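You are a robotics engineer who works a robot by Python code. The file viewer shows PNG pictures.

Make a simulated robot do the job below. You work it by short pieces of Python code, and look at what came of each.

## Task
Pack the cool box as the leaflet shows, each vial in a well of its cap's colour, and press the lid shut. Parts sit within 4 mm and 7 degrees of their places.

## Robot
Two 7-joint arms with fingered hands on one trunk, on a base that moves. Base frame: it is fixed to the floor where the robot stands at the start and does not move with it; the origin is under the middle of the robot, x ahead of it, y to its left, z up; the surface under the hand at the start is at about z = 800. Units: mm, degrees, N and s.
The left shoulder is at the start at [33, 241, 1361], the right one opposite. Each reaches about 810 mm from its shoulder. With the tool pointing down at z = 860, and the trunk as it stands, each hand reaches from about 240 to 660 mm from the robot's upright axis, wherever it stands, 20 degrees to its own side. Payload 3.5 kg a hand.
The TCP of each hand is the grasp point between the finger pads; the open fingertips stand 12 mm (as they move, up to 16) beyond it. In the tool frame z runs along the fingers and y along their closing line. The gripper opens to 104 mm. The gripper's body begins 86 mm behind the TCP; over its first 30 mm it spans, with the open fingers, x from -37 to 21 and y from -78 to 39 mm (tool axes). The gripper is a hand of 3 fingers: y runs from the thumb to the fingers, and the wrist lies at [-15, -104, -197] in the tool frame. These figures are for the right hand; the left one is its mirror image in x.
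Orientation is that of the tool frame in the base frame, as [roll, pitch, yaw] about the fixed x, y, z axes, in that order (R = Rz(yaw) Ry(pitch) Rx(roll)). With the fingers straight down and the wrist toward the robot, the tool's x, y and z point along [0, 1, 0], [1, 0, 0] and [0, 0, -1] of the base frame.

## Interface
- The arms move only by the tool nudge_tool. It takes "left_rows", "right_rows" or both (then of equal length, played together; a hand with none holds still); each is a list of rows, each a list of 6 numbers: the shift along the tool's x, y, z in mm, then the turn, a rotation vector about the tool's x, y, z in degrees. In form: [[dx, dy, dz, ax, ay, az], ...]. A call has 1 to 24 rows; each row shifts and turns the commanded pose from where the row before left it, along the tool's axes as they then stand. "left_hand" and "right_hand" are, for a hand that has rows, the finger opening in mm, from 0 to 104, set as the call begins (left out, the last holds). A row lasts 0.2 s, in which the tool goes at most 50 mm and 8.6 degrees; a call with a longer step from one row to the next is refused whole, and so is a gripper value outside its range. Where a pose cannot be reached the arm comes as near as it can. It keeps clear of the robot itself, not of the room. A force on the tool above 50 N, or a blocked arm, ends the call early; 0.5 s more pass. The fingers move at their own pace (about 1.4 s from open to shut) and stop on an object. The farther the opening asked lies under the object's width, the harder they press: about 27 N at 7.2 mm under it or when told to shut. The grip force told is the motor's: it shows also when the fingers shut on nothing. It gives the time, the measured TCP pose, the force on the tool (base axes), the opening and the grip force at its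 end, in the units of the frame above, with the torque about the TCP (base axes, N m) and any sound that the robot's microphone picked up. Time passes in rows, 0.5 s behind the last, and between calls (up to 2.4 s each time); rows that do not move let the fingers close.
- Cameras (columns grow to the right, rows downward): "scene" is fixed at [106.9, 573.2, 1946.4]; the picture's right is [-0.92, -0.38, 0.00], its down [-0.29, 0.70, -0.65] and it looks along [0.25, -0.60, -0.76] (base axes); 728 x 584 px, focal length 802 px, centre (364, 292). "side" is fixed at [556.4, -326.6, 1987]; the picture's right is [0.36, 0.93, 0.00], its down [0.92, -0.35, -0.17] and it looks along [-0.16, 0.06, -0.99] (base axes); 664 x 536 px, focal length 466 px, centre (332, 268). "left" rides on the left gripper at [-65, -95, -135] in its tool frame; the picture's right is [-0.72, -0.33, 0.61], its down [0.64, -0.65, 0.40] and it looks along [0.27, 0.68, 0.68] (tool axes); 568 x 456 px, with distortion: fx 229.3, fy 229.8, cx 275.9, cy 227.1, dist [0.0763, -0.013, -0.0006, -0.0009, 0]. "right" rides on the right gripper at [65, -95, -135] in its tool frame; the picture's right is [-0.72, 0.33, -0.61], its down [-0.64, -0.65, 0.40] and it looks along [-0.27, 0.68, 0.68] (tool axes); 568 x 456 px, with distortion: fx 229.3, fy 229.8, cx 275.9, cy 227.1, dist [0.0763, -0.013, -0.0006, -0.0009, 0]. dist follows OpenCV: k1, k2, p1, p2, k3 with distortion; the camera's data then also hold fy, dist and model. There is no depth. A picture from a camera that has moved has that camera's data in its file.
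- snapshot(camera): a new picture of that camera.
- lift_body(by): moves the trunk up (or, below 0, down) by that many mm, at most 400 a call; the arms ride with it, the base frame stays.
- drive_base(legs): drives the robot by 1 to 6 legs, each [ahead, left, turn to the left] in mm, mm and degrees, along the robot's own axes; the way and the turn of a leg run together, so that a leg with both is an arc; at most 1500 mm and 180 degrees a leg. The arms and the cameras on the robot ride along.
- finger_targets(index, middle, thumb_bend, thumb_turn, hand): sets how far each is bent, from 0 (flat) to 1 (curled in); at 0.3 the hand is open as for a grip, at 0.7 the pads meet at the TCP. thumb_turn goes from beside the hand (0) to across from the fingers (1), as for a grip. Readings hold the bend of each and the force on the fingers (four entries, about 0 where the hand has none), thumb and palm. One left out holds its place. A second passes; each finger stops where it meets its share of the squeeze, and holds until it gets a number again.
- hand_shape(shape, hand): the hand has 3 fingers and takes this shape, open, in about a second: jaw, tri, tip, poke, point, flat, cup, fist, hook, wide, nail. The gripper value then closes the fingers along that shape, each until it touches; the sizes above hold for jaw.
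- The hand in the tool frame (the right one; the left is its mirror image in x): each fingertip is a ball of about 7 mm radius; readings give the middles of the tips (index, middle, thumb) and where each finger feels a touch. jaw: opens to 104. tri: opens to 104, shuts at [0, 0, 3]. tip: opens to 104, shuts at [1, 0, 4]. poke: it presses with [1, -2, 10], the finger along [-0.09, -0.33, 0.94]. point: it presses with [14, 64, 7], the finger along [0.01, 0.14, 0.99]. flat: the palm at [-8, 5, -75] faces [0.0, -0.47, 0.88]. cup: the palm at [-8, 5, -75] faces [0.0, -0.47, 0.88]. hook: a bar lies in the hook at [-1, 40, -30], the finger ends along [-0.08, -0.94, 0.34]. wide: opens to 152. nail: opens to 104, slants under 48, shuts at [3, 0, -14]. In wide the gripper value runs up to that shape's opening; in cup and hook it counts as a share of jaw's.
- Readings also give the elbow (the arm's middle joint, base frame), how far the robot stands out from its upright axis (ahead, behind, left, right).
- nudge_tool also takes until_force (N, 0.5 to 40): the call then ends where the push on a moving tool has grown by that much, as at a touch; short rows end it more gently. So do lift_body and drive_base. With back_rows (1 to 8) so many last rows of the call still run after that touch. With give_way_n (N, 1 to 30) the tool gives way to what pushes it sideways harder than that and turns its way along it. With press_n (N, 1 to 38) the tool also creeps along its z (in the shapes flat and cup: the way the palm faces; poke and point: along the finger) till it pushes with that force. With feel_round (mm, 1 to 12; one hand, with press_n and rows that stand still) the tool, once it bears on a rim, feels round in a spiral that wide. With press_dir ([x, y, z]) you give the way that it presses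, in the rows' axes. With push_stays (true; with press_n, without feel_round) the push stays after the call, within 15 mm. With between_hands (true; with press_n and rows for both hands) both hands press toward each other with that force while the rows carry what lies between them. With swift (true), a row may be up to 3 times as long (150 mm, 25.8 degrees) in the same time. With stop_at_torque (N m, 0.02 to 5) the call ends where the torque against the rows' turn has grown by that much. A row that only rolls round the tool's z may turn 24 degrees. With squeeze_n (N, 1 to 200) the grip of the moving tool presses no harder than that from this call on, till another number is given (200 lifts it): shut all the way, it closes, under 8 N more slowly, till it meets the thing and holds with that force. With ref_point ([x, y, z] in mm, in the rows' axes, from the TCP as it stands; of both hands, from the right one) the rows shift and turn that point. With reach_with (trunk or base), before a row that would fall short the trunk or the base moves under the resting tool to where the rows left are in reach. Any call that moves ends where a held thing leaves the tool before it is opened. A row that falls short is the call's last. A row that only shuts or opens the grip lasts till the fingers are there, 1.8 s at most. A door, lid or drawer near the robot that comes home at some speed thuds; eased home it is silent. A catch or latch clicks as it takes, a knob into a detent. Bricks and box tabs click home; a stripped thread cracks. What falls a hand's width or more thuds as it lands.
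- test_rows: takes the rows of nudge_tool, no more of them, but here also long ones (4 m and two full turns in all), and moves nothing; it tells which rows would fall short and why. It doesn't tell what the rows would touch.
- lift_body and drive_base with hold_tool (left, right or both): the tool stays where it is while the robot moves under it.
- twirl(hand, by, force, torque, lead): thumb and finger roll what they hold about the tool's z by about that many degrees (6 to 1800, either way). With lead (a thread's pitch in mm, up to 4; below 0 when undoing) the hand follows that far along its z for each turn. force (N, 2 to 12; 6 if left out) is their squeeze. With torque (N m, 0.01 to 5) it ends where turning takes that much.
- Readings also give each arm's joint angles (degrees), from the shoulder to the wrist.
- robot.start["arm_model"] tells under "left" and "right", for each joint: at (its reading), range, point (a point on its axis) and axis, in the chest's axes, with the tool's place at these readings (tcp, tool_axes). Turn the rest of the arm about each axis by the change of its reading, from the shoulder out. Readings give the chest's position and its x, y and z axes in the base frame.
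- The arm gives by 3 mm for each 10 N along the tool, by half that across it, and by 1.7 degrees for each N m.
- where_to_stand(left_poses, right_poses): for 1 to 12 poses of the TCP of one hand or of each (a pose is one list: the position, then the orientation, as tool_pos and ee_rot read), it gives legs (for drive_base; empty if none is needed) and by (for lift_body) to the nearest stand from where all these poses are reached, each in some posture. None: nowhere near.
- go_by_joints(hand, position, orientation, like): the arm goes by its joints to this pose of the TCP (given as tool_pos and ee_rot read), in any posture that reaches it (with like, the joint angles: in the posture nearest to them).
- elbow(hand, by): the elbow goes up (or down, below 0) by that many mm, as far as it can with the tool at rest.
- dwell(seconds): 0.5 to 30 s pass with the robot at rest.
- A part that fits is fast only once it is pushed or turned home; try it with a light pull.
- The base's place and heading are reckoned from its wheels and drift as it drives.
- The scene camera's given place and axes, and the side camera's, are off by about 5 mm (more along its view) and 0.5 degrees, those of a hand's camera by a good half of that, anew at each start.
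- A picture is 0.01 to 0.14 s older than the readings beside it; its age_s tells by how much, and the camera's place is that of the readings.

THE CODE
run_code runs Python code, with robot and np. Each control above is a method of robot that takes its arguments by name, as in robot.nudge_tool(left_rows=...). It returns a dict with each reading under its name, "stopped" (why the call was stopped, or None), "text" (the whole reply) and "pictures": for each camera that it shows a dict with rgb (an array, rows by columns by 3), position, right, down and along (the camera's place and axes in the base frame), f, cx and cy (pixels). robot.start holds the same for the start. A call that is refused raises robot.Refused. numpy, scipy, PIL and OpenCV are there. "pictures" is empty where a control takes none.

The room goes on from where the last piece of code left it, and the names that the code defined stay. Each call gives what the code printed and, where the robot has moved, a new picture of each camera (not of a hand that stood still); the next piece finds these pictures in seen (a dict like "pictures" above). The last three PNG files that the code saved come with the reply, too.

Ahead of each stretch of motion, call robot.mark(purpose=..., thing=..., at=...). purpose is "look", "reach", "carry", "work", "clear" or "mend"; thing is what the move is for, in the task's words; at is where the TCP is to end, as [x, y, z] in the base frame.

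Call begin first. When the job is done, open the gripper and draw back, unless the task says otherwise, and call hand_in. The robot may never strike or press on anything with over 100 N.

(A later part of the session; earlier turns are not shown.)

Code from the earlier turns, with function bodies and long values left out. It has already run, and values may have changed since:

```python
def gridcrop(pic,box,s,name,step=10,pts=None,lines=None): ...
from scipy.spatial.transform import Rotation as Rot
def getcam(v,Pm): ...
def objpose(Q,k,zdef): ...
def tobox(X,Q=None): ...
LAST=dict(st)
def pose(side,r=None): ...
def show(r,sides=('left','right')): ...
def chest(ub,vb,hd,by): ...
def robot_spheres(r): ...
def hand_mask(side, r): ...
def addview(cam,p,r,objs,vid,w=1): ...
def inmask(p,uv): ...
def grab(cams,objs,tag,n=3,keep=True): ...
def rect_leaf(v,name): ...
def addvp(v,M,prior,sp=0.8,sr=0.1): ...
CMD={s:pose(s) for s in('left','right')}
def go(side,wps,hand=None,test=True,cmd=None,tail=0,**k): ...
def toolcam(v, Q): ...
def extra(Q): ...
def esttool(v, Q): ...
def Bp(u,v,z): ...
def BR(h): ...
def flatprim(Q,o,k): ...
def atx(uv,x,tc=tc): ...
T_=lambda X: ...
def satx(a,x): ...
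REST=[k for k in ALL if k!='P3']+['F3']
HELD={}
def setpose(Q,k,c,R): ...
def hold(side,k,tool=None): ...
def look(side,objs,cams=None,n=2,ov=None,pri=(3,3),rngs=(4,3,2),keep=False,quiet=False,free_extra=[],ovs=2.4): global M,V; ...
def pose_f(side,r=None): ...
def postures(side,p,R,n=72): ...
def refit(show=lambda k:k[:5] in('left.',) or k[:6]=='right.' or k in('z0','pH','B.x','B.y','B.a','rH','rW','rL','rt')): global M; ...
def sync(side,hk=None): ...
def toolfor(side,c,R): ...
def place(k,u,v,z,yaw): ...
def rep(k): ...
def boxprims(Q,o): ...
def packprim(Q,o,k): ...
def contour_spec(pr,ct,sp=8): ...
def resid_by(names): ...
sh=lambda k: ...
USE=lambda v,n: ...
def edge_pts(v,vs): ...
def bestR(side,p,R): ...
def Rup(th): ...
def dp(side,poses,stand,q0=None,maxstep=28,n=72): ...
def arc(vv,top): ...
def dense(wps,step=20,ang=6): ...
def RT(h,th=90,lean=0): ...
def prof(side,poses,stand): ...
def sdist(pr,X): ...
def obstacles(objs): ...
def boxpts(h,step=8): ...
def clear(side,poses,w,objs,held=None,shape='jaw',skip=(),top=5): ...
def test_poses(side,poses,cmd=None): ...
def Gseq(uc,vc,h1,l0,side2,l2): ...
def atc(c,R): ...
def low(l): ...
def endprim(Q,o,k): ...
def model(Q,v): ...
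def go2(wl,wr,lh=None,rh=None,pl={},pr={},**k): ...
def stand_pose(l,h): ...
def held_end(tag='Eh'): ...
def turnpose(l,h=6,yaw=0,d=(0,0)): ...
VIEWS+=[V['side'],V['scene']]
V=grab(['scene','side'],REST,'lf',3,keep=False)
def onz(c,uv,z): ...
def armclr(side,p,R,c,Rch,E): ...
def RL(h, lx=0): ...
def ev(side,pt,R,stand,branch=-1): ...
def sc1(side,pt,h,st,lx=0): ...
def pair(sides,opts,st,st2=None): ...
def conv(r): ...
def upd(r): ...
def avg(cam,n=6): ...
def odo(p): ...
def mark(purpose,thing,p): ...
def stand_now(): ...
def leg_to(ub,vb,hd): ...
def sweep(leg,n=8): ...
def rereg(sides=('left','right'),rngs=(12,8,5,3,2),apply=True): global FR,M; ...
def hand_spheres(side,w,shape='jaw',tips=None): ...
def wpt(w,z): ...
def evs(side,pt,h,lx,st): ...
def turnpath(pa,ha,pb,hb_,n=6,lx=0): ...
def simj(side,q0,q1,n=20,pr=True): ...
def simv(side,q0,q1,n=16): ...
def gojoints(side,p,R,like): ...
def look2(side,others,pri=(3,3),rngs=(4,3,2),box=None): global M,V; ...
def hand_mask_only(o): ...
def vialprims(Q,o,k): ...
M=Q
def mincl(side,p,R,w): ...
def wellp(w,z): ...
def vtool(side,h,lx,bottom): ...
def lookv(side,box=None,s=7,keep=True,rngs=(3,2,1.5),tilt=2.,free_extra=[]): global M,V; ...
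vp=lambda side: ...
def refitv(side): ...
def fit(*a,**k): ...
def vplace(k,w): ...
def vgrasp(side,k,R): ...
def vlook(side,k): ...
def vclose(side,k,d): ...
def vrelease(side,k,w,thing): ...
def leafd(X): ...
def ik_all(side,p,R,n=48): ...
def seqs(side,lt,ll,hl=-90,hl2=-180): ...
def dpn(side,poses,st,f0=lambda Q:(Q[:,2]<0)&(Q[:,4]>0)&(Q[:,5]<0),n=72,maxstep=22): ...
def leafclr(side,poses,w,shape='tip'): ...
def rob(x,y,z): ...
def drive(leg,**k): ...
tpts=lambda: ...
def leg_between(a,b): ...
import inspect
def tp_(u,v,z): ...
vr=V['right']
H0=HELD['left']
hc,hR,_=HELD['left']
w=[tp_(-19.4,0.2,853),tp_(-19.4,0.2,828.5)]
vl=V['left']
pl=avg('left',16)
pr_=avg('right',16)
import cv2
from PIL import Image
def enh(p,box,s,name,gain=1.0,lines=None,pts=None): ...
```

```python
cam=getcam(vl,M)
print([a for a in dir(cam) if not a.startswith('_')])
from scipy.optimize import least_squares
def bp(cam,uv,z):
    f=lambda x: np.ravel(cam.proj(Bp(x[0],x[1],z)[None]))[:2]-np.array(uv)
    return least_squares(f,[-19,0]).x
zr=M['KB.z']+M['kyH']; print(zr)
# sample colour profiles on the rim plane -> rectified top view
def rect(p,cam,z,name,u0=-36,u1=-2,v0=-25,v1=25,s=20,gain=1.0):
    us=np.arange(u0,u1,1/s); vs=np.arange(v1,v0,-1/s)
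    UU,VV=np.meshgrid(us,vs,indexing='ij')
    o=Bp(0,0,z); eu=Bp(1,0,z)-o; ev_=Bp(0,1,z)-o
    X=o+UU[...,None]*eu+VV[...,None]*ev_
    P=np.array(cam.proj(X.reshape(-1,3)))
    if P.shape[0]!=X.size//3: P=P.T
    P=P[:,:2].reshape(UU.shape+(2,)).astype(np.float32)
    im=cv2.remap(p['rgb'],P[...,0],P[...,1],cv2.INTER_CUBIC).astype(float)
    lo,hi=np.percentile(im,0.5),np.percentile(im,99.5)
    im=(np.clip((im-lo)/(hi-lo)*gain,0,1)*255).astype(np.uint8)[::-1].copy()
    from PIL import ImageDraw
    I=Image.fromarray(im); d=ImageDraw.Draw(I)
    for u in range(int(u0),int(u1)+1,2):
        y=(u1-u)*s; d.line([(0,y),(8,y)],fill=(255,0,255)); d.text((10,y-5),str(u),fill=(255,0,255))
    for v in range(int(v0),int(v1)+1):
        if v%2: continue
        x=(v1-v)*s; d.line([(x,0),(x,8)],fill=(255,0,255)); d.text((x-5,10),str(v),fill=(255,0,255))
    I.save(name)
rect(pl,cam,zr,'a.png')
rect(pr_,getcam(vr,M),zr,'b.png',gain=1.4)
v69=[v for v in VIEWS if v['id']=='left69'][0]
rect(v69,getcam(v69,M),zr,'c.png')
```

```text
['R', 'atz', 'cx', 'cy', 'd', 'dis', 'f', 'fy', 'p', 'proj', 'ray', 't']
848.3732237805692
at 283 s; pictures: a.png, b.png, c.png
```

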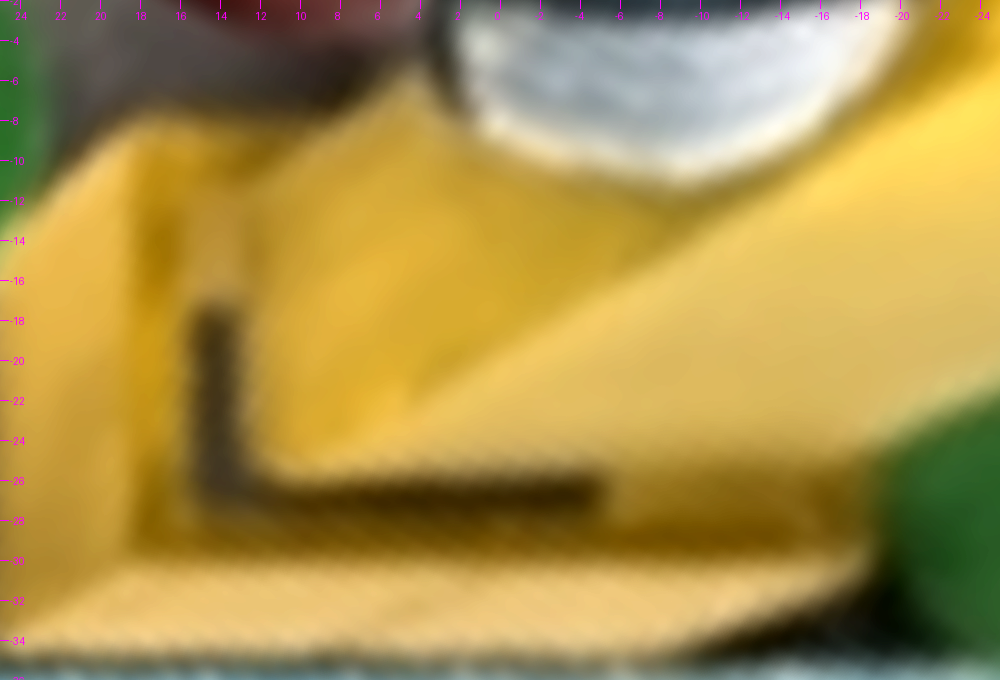

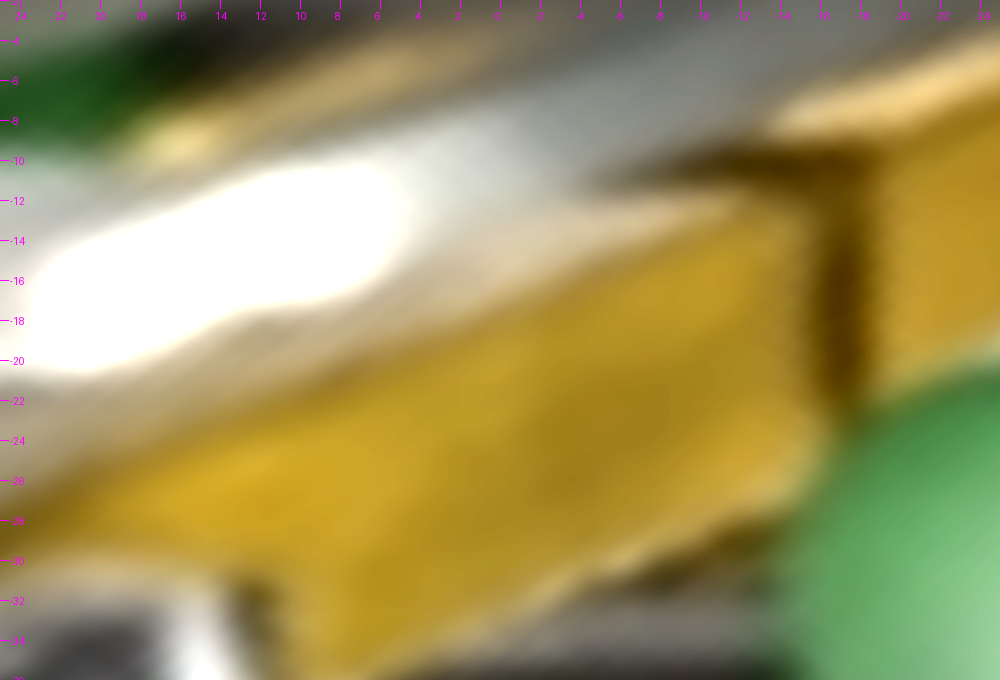

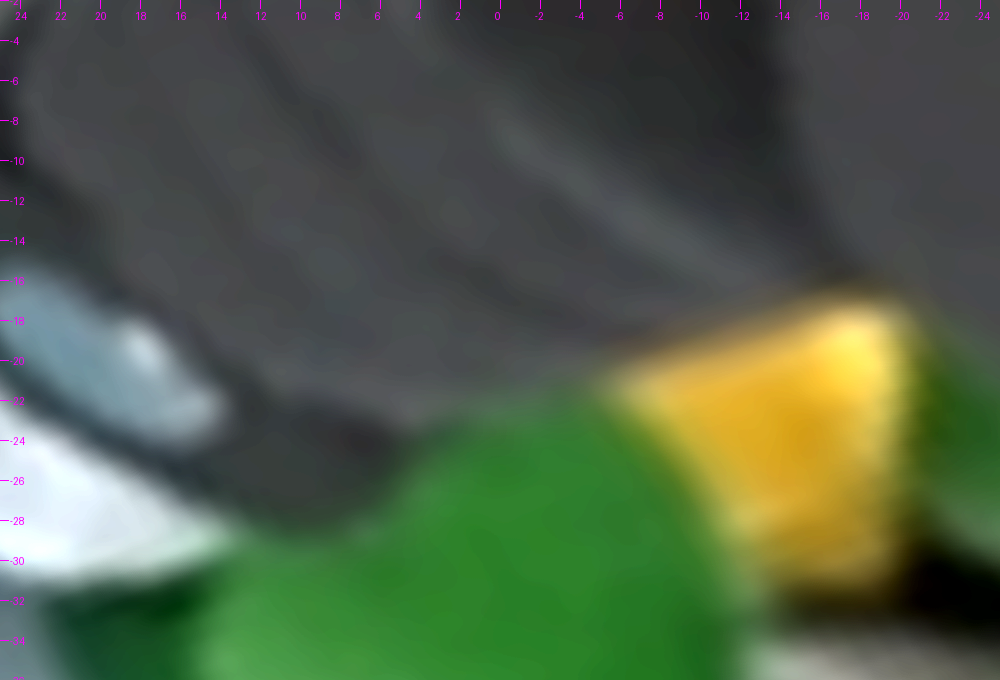

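```python
p0,R0=CMD['left']; eu=Bp(1,0,0)-Bp(0,0,0); ev_=Bp(0,1,0)-Bp(0,0,0); ez=np.array([0,0,1.])
d=-0.8*eu+1.7*ev_
w=[(p0+1.5*ez+0.5*d,R0),(p0+1.5*ez+d,R0),(p0+d-19.8*ez,R0)]
mark('carry','yellow tag',w[-1][0])
r=go('left',w,vmax=3,wmax=2,blend=0.5,until_force=2.5)
r=look('left',REST,cams=['side','scene'],ov=(250,230,370,340),ovs=8)
```

```text
STOPPED stopped in row 5 (left hand): the force on the tool changed by as much as was asked; the commanded pose now lies on the row's line, as far along as the tool got
left pos [425.72, -127.92, 903.8] rot [178.9, 5.0, -18.09] F [-1.4, -1.3, 0.1] T [0.0, 0.01, -0.02] w 23.7 gf 7.4
   tips [[0.1, 19.5, 4.1], [9.5, -2.0, -58.3], [0.9, -21.1, 3.2]] ff [7.2, 0.0, 0.0, 0.0, 7.1, 0.0] q [69.7, 7.7, -81.0, 97.1, 86.6, -66.5, -30.9]
  | left joints allow a turn about the tool's z of: [90.0, -150.0]
  | stopped in row 5 (left hand): the force on the tool changed by as much as was asked; the commanded pose now lies on the row's line, as far along as the tool got
   err [-1.3 -0.5 18.5] [ 0.22  0.03 -0.22] rows 10 t 284.4
[('left105', 291, 0.22), ('side105', 412, 0.22), ('scene105', 233, 0.14)]

held in tool [ 5.4 -1.6 56.8] box frame [-19.7   1.4 848.1] yaw -90.90 tilt -0.28 1.29 sig [np.float64(0.52), np.float64(1.4), np.float64(2.05), np.float64(2.25), np.float64(0.96), np.float64(2.05)]
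tool [ 427.2 -129.3  905.1] box [-20.3   1.  905.1] vs cmd [ 1.5 -1.4  1.3] [-0.17 -0.11 -0.03] vs reading [ 1.5 -1.4  1.3]
at 284 s; pictures: scene, side, a.png
```

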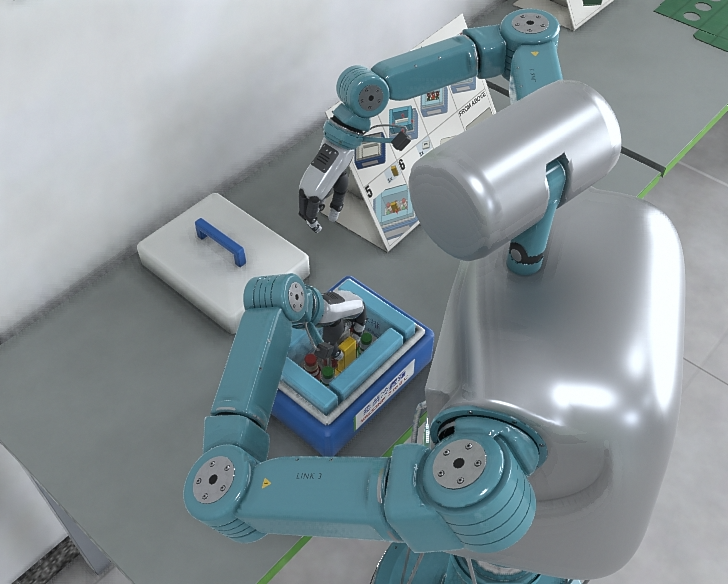

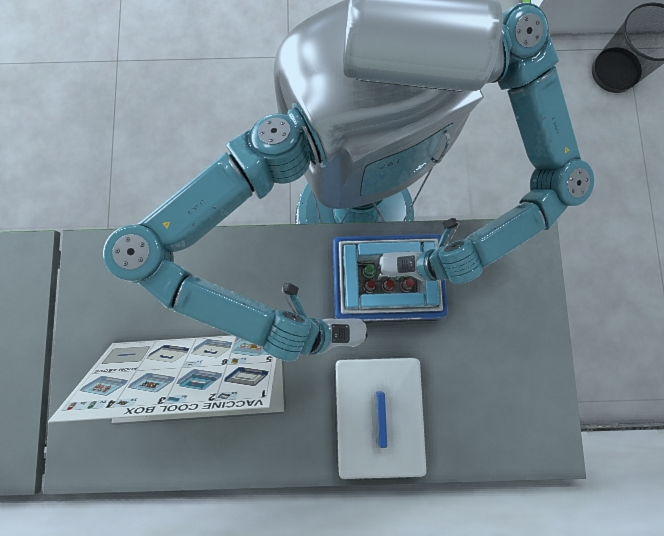

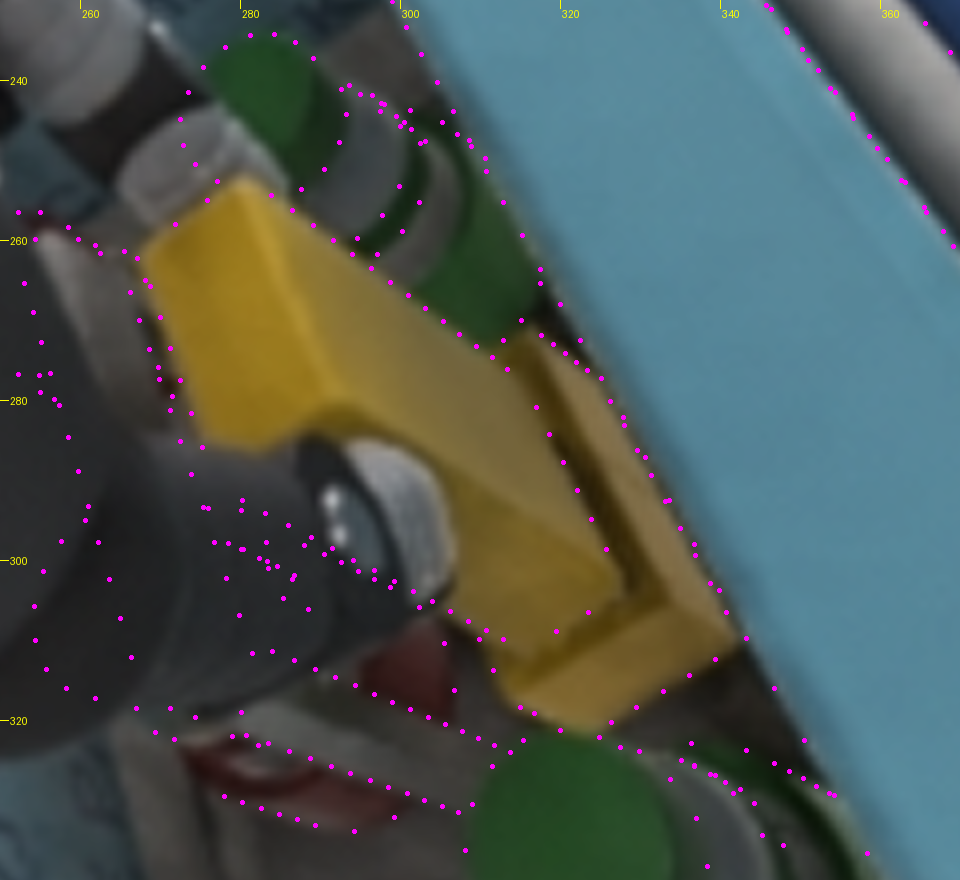

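```python
vl=V['left']; pl=avg('left',16); pr_=avg('right',16)
rect(pl,getcam(vl,M),zr,'a.png')
rect(pr_,getcam(vr,M),zr,'b.png',gain=1.4)
print(r if False else LAST.get('text','')[:1500] if isinstance(LAST,dict) else None)
```

```text
clock: 284.4
left_tool_pos: [424.5, -126.4, 903.8]
left_ee_rot: [178.9, 5.0, -17.9]
left_wrist_force: [-1.4, -1.3, 0.1]
left_ft_torque: [0.0, 0.01, -0.02]
left_grip_width: 23.7
left_finger_force: 7.4
left_shape: tip
left_bend: [0.6, 1.0, 0.61, 1.0]
left_finger forces: [7.2, 0.0, 0.0, 0.0, 7.1, 0.0]
left_fingertips: [[0.1, 19.5, 4.1], [9.5, -2.0, -58.3], [0.9, -21.1, 3.2]]
left_touch: [[-0.2, 14.5, 4.0], -, [0.8, -14.7, 3.0]]
left_joint angles: [69.7, 7.7, -81.0, 97.1, 86.6, -66.5, -30.9]
left_elbow: [408.0, 234.6, 1075.7]
right_tool_pos: [533.1, -286.0, 999.4]
right_ee_rot: [179.7, -0.1, 158.5]
right_wrist_force: [-0.6, 0.2, 0.2]
right_ft_torque: [-0.03, -0.03, 0.02]
right_grip_width: 22.2
right_finger_force: 0.1
right_shape: tip
right_bend: [0.61, 0.93, 0.62, 1.0]
right_finger forces: [0.1, 0.0, 0.0, 0.1, 0.1, 0.0]
right_fingertips: [[0.0, 17.8, 4.8], [-8.3, -2.9, -46.3], [0.3, -18.4, 2.0]]
right_joint angles: [111.7, 82.6, -108.3, 123.3, 105.8, -51.7, -27.5]
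right_elbow: [300.1, -573.0, 1217.0]
left joints allow a turn about the tool's z of: [90.0, -150.0]
trunk travel left (down, up): [-305.0, 449.0]
robot x, y, heading: [107.8, -51.8, 6.9]
stands out: [436.0, 240.0, 309.0, 603.0]
chest position: [149.7, -51.0, 1210.4]
chest axes: [[0.9853, 0.1184, -0.123], [-0.1194, 0.9929, 0.0], [0.1221, 0.0147, 0.9924]]
stopped in row 5 (left hand): the force on the tool changed by as much as was asked; the commanded pose now lies on the row's line, as far along as the tool got
at 284 s; pictures: a.png, b.png
```

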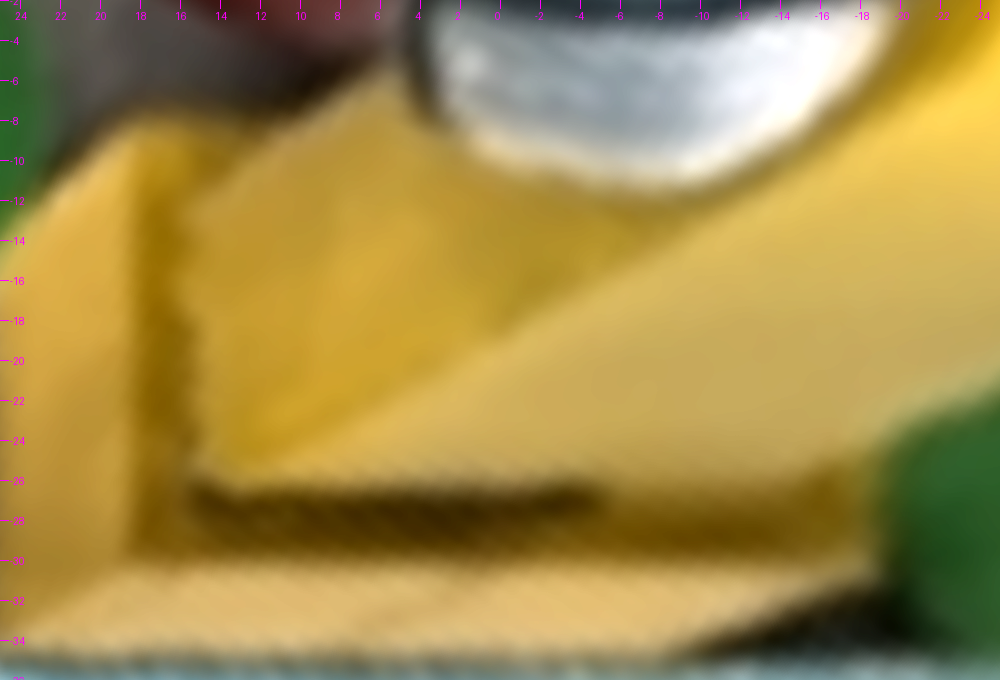

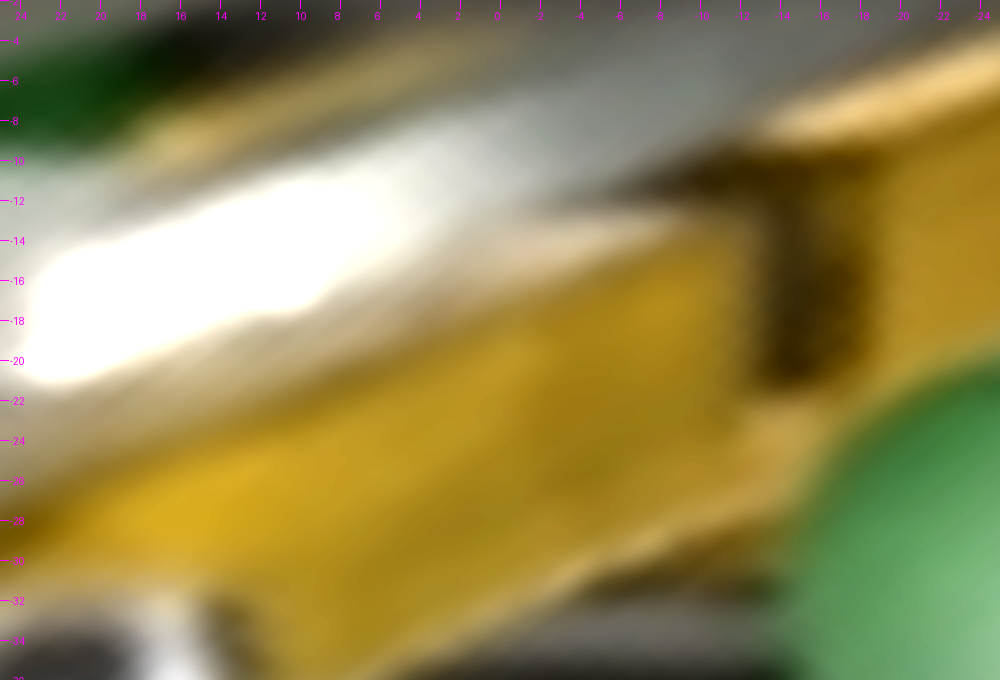

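```python
r=upd(robot.dwell(seconds=1.0))
print(r['text'][:900])
```

```text
clock: 285.4
left_tool_pos: [424.7, -126.4, 903.6]
left_ee_rot: [178.9, 5.0, -17.9]
left_wrist_force: [-0.3, -0.1, -0.1]
left_mean force: [-0.16, -0.06, -0.4]
left_ft_torque: [0.01, 0.0, -0.01]
left_grip_width: 23.7
left_finger_force: 7.2
left_shape: tip
left_bend: [0.6, 1.0, 0.61, 1.0]
left_finger forces: [7.1, 0.1, 0.1, 0.0, 7.1, 0.1]
left_fingertips: [[0.1, 19.5, 4.1], [9.5, -2.0, -58.3], [0.9, -21.1, 3.2]]
left_touch: [[0.0, 15.0, 4.5], -, [1.2, -15.7, 3.2]]
left_joint angles: [69.7, 7.7, -81.0, 97.1, 86.6, -66.5, -30.9]
left_elbow: [408.0, 234.6, 1075.7]
right_tool_pos: [533.2, -286.0, 999.4]
right_ee_rot: [179.6, -0.1, 158.5]
right_wrist_force: [-0.3, 0.6, -0.7]
right_mean force: [0.04, -0.19, -0.08]
right_ft_torque: [-0.03, 0.02, -0.01]
right_grip_width: 22.2
right_finger_force: 0.1
right_shape: tip
right_bend: [0.61, 0.93, 0.62, 1.0]
right_finger forces: [0.1, 0.0, 0.0, 0.0, 0.0,
at 285 s; pictures: scene, side
```

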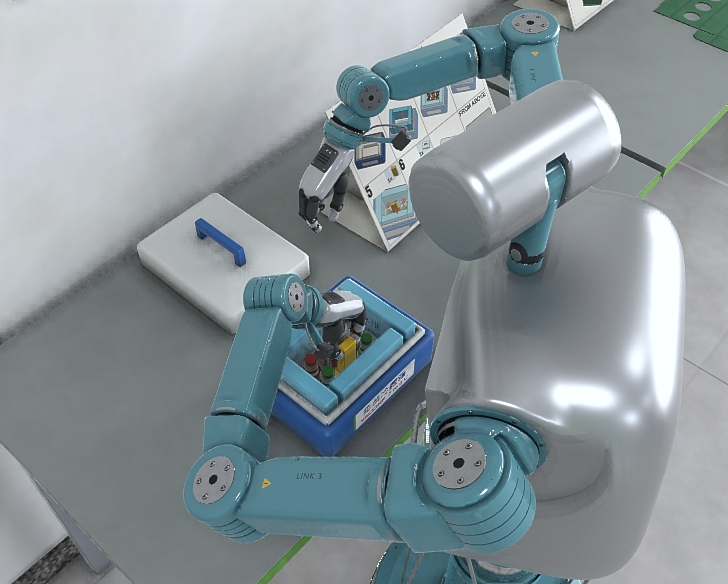

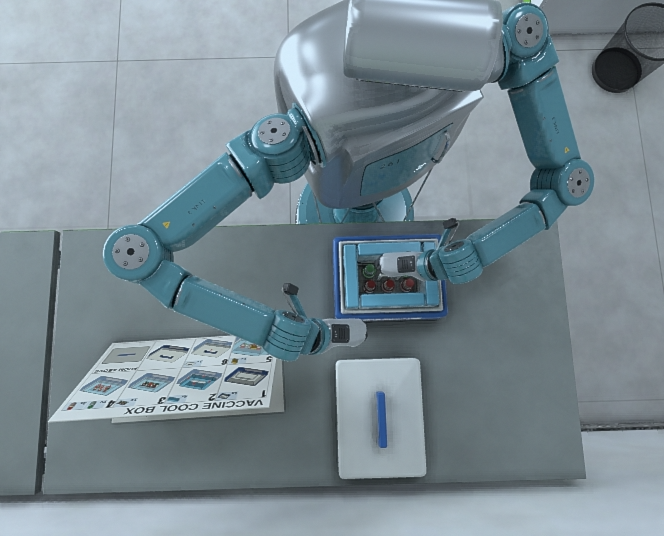

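```python
p0,R0=CMD['left']
d=-0.9*ev_
w=[(p0+d,R0),(p0+d-3*ez,R0),(p0+d-18.7*ez,R0)]
mark('carry','yellow tag',w[-1][0])
r=go('left',w,vmax=3,wmax=2,blend=0.3,until_force=2.5)
r=look('left',REST,cams=['side','scene'],ov=(250,230,370,340),ovs=8)
```

```text
STOPPED stopped in row 4 (left hand): the force on the tool changed by as much as was asked; the commanded pose now lies on the row's line, as far along as the tool got
left pos [426.91, -129.32, 904.3] rot [178.9, 5.0, -18.09] F [-0.1, -0.6, 0.8] T [0.0, 0.0, -0.06] w 23.8 gf 7.5
   tips [[0.1, 19.5, 4.1], [9.5, -2.0, -58.3], [-0.5, -20.3, 3.2]] ff [7.0, 0.0, 0.0, 0.0, 7.1, 0.1] q [69.6, 7.6, -81.1, 97.0, 86.5, -66.5, -31.0]
  | left joints allow a turn about the tool's z of: [90.0, -150.0]
  | stopped in row 4 (left hand): the force on the tool changed by as much as was asked; the commanded pose now lies on the row's line, as far along as the tool got
   err [ 1.5 -0.5 19.2] [0. 0. 0.] rows 9 t 286.7
[('left106', 288, 0.2), ('side106', 406, 0.23), ('scene106', 233, 0.14)]

held in tool [ 5.5 -2.6 56.7] box frame [-19.4   2.  847.2] yaw -91.14 tilt -0.01 2.46 sig [np.float64(0.46), np.float64(1.38), np.float64(1.97), np.float64(1.71), np.float64(0.99), np.float64(2.03)]
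tool [ 427.3 -129.7  904.2] box [-2.010e+01  6.000e-01  9.042e+02] vs cmd [ 0.3 -0.4 -0.1] [-0.16 -0.17 -0.03] vs reading [ 0.3 -0.4 -0.1]
at 287 s; pictures: scene, side, a.png
```

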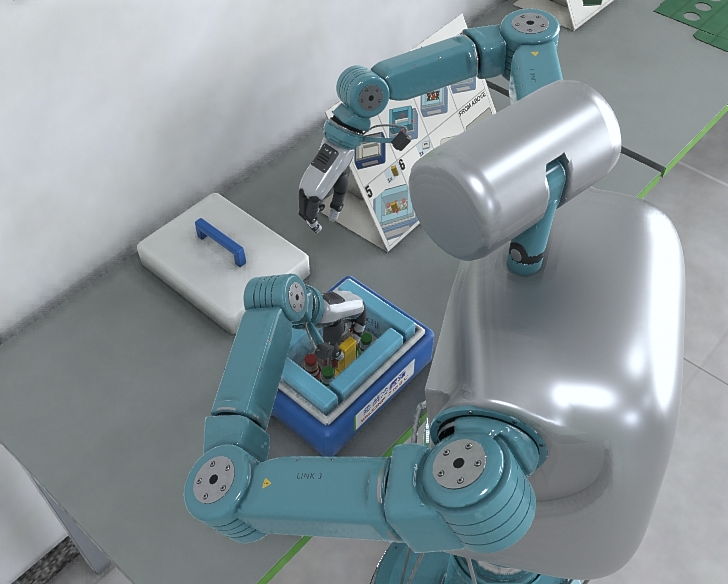

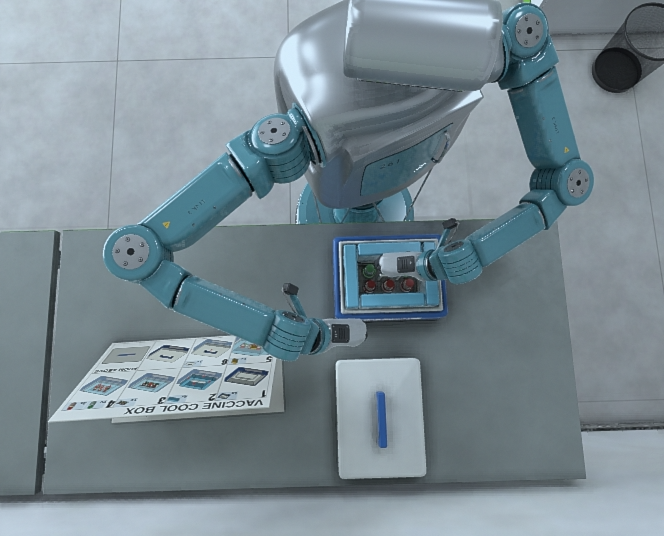

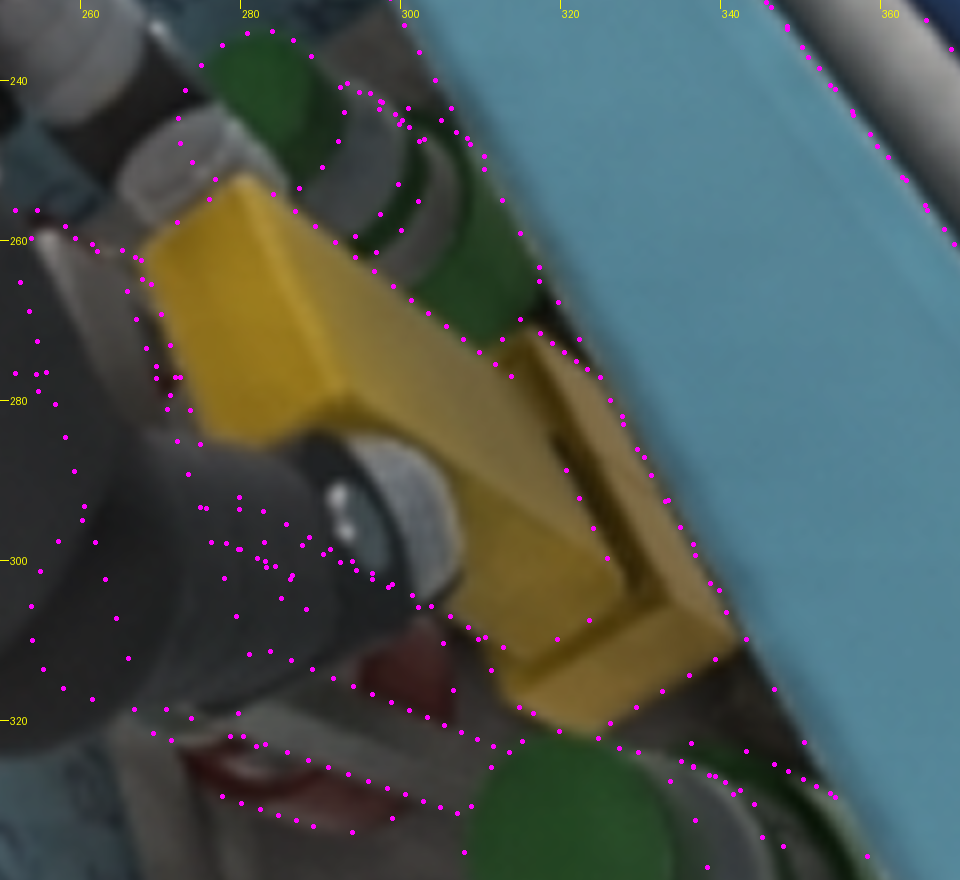

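```python
vl=V['left']; pl=avg('left',16); pr_=avg('right',16)
rect(pl,getcam(vl,M),zr,'a.png')
rect(pr_,getcam(vr,M),zr,'b.png',gain=1.4)
ps=avg('scene',16)
enh(ps,(325,325,370,385),18,'c.png',1.3)
```

```text
at 287 s; pictures: a.png, b.png, c.png
```

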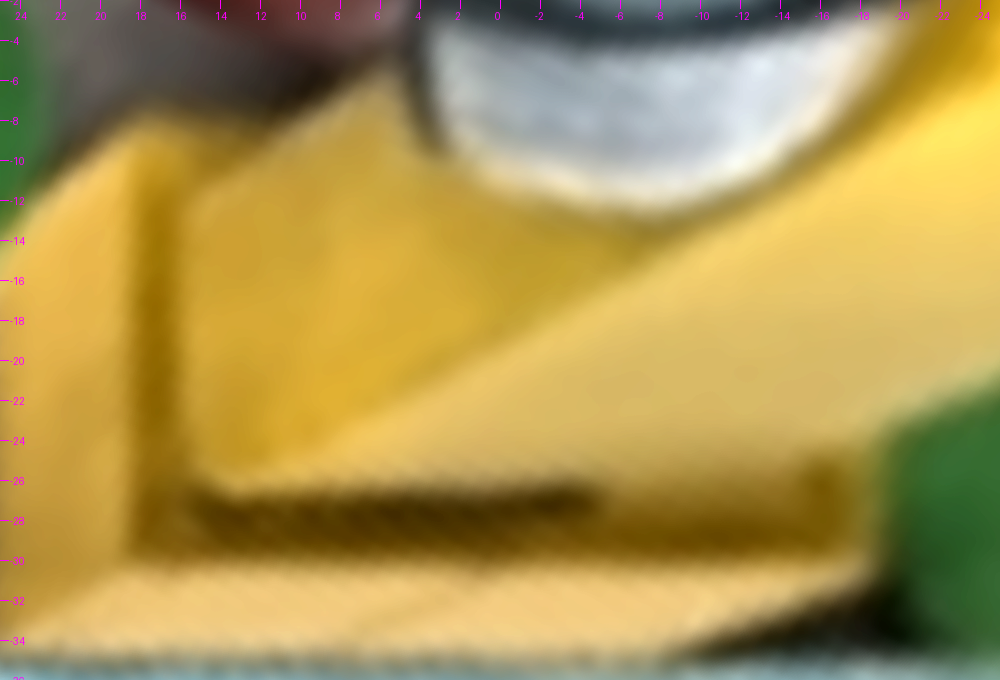

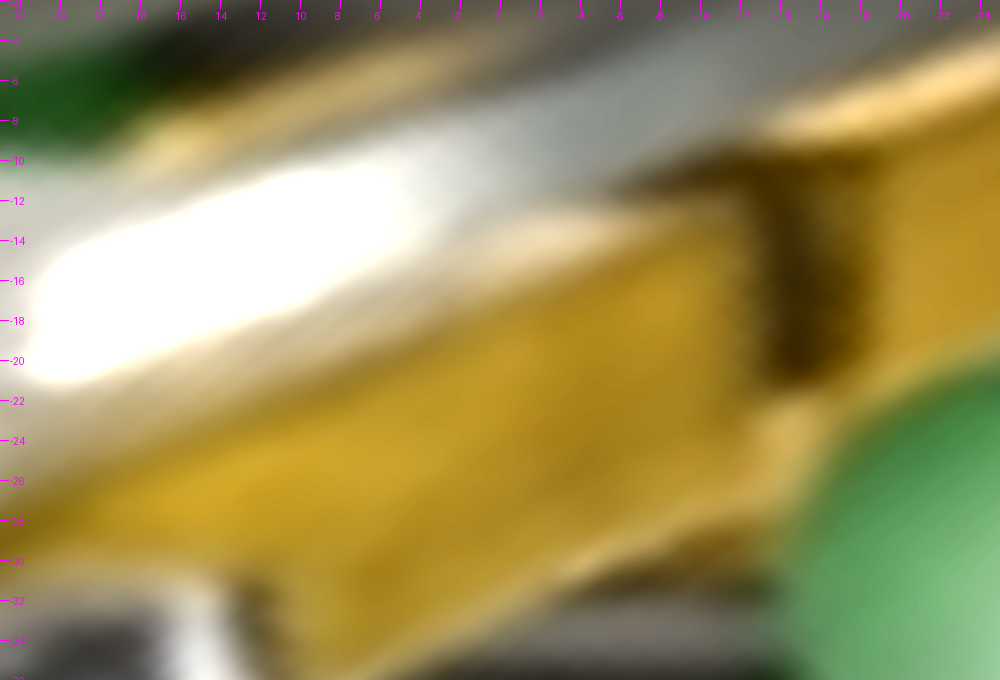

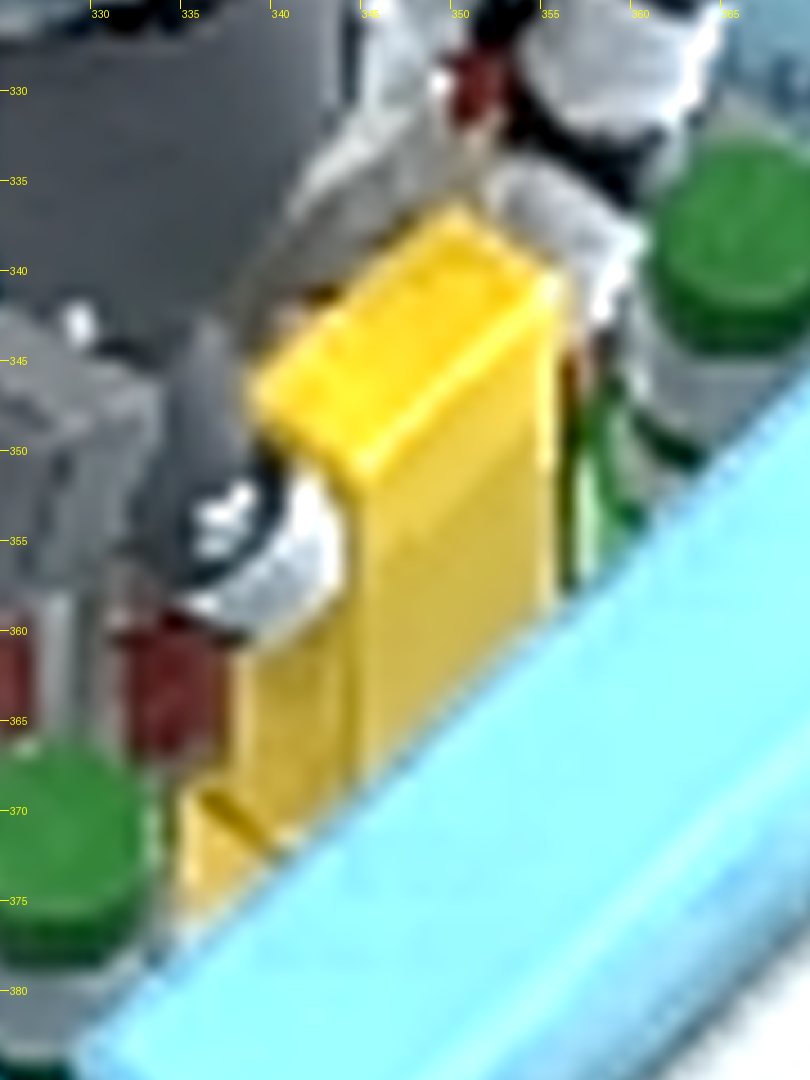

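```python
p0,R0=CMD['left']
d=-2.5*ev_
w=[(p0+d+0.3*ez,R0)]
mark('carry','yellow tag',p0+d-18*ez)
r=go('left',w,vmax=1.3,wmax=2,blend=0.3)
vl=look('left',REST,cams=['side','scene'])
vl=V['left']; pl=avg('left',12); pr_=avg('right',12)
rect(pl,getcam(vl,M),zr,'a.png')
rect(pr_,getcam(vr,M),zr,'b.png',gain=1.4)
```

```text
left pos [426.31, -130.32, 904.4] rot [178.9, 5.0, -18.09] F [-0.3, 0.6, 0.2] T [0.03, -0.02, 0.0] w 24.0 gf 7.2
   tips [[0.1, 19.5, 4.1], [9.5, -2.0, -58.3], [-0.5, -20.3, 3.2]] ff [6.8, 0.0, 0.1, 0.0, 7.1, 0.0] q [69.5, 7.3, -81.2, 96.9, 86.2, -66.4, -30.6]
  | left joints allow a turn about the tool's z of: [80.0, -150.0]
   err [ 0.2  1.4 -0.2] [0. 0. 0.] rows 4 t 287.8
[('left107', 277, 0.21), ('side107', 404, 0.22), ('scene107', 229, 0.13)]

held in tool [ 5.7 -3.4 56.1] box frame [-1.970e+01  4.000e-01  8.474e+02] yaw -91.08 tilt 0.39 2.99 sig [np.float64(0.45), np.float64(1.36), np.float64(1.97), np.float64(1.69), np.float64(0.95), np.float64(2.06)]
tool [ 425.9 -131.9  903.9] box [-20.7  -1.9 903.9] vs cmd [-0.1 -0.2 -0.7] [-0.14 -0.14  0.  ] vs reading [-0.4 -1.5 -0.5]
at 288 s; pictures: scene, side, a.png, b.png
```

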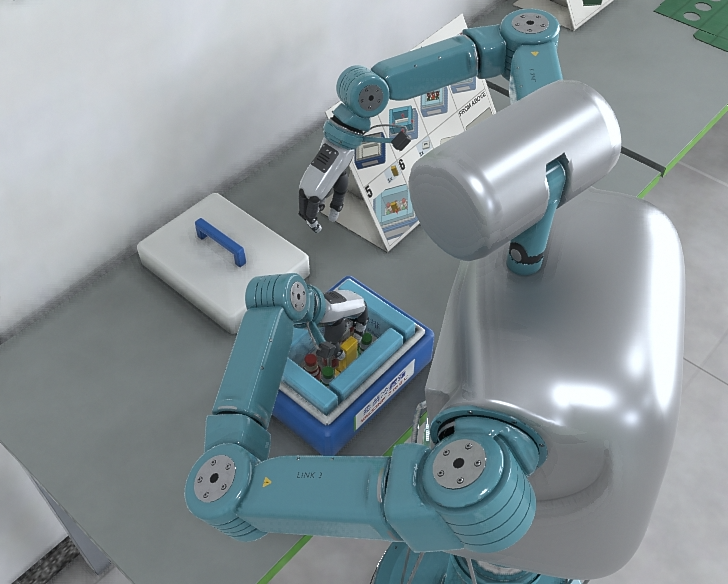

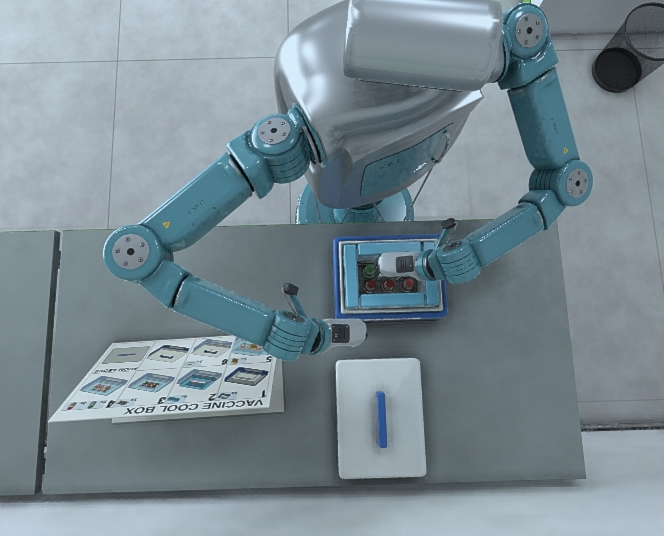

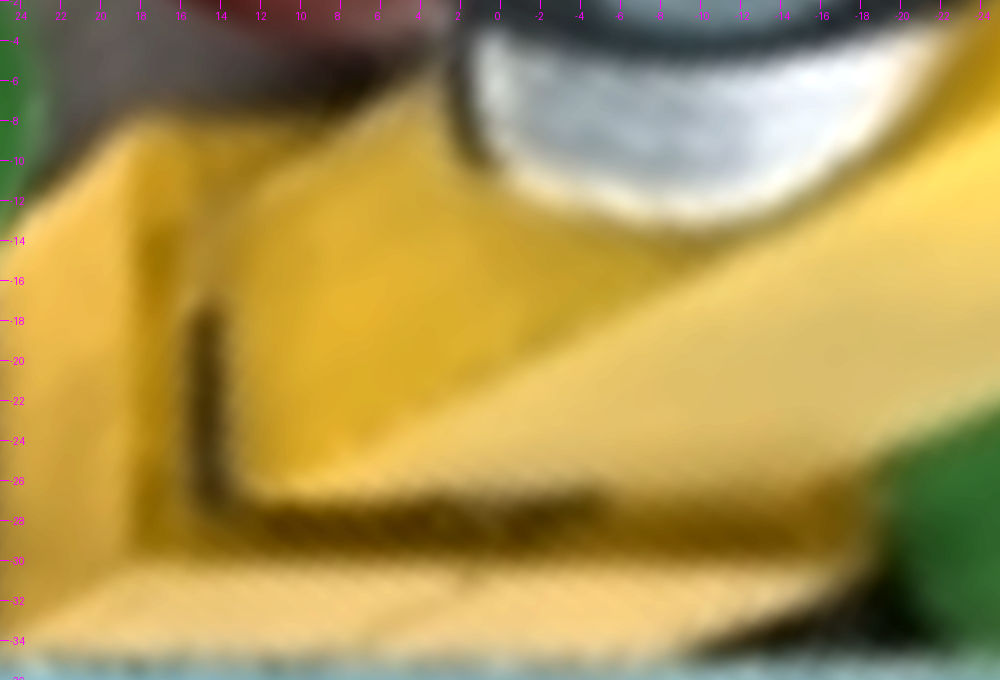

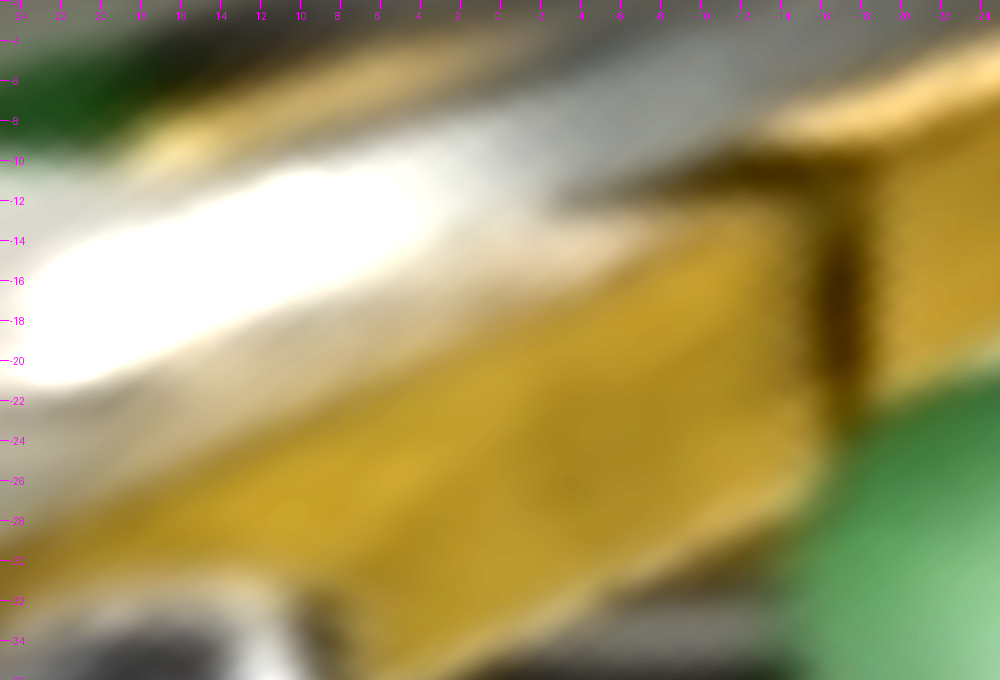

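```python
p0,R0=CMD['left']
w=[(p0+0.3*ev_+0.3*eu-4*ez,R0),(p0+1.6*ev_+0.6*eu-19*ez,R0)]
mark('carry','yellow tag',w[-1][0])
r=go('left',w,vmax=3,wmax=2,blend=0.3,until_force=3)
r=look('left',REST,cams=['side','scene'],ov=(250,230,370,340),ovs=8)
```

```text
left pos [426.81, -128.92, 885.6] rot [178.5, 4.8, -17.99] F [0.8, -1.3, 0.5] T [-0.01, 0.0, -0.02] w 25.2 gf 7.5
   tips [[0.1, 19.5, 4.1], [9.5, -2.0, -58.3], [-0.5, -20.3, 3.2]] ff [7.3, 1.1, 0.0, 0.1, 6.9, 0.0] q [67.7, 7.5, -82.1, 95.3, 85.4, -65.2, -32.9]
  | left joints allow a turn about the tool's z of: [80.0, -110.0]
   err [-0.4  1.4  0. ] [-0.44 -0.07  0.13] rows 9 t 289.8
[('left108', 268, 0.26), ('side108', 396, 0.23), ('scene108', 212, 0.12)]

held in tool [ 4.7 -3.5 55.7] box frame [-19.9   2.1 829.4] yaw -90.35 tilt -0.20 2.91 sig [np.float64(1.07), np.float64(2.33), np.float64(2.25), np.float64(2.73), np.float64(1.59), np.float64(2.48)]
tool [ 427.2 -130.5  885.4] box [-1.990e+01 -2.000e-01  8.854e+02] vs cmd [ 0.  -0.2 -0.2] [-0.25 -0.12 -0.06] vs reading [ 0.4 -1.6 -0.2]
at 290 s; pictures: scene, left, side, a.png
```

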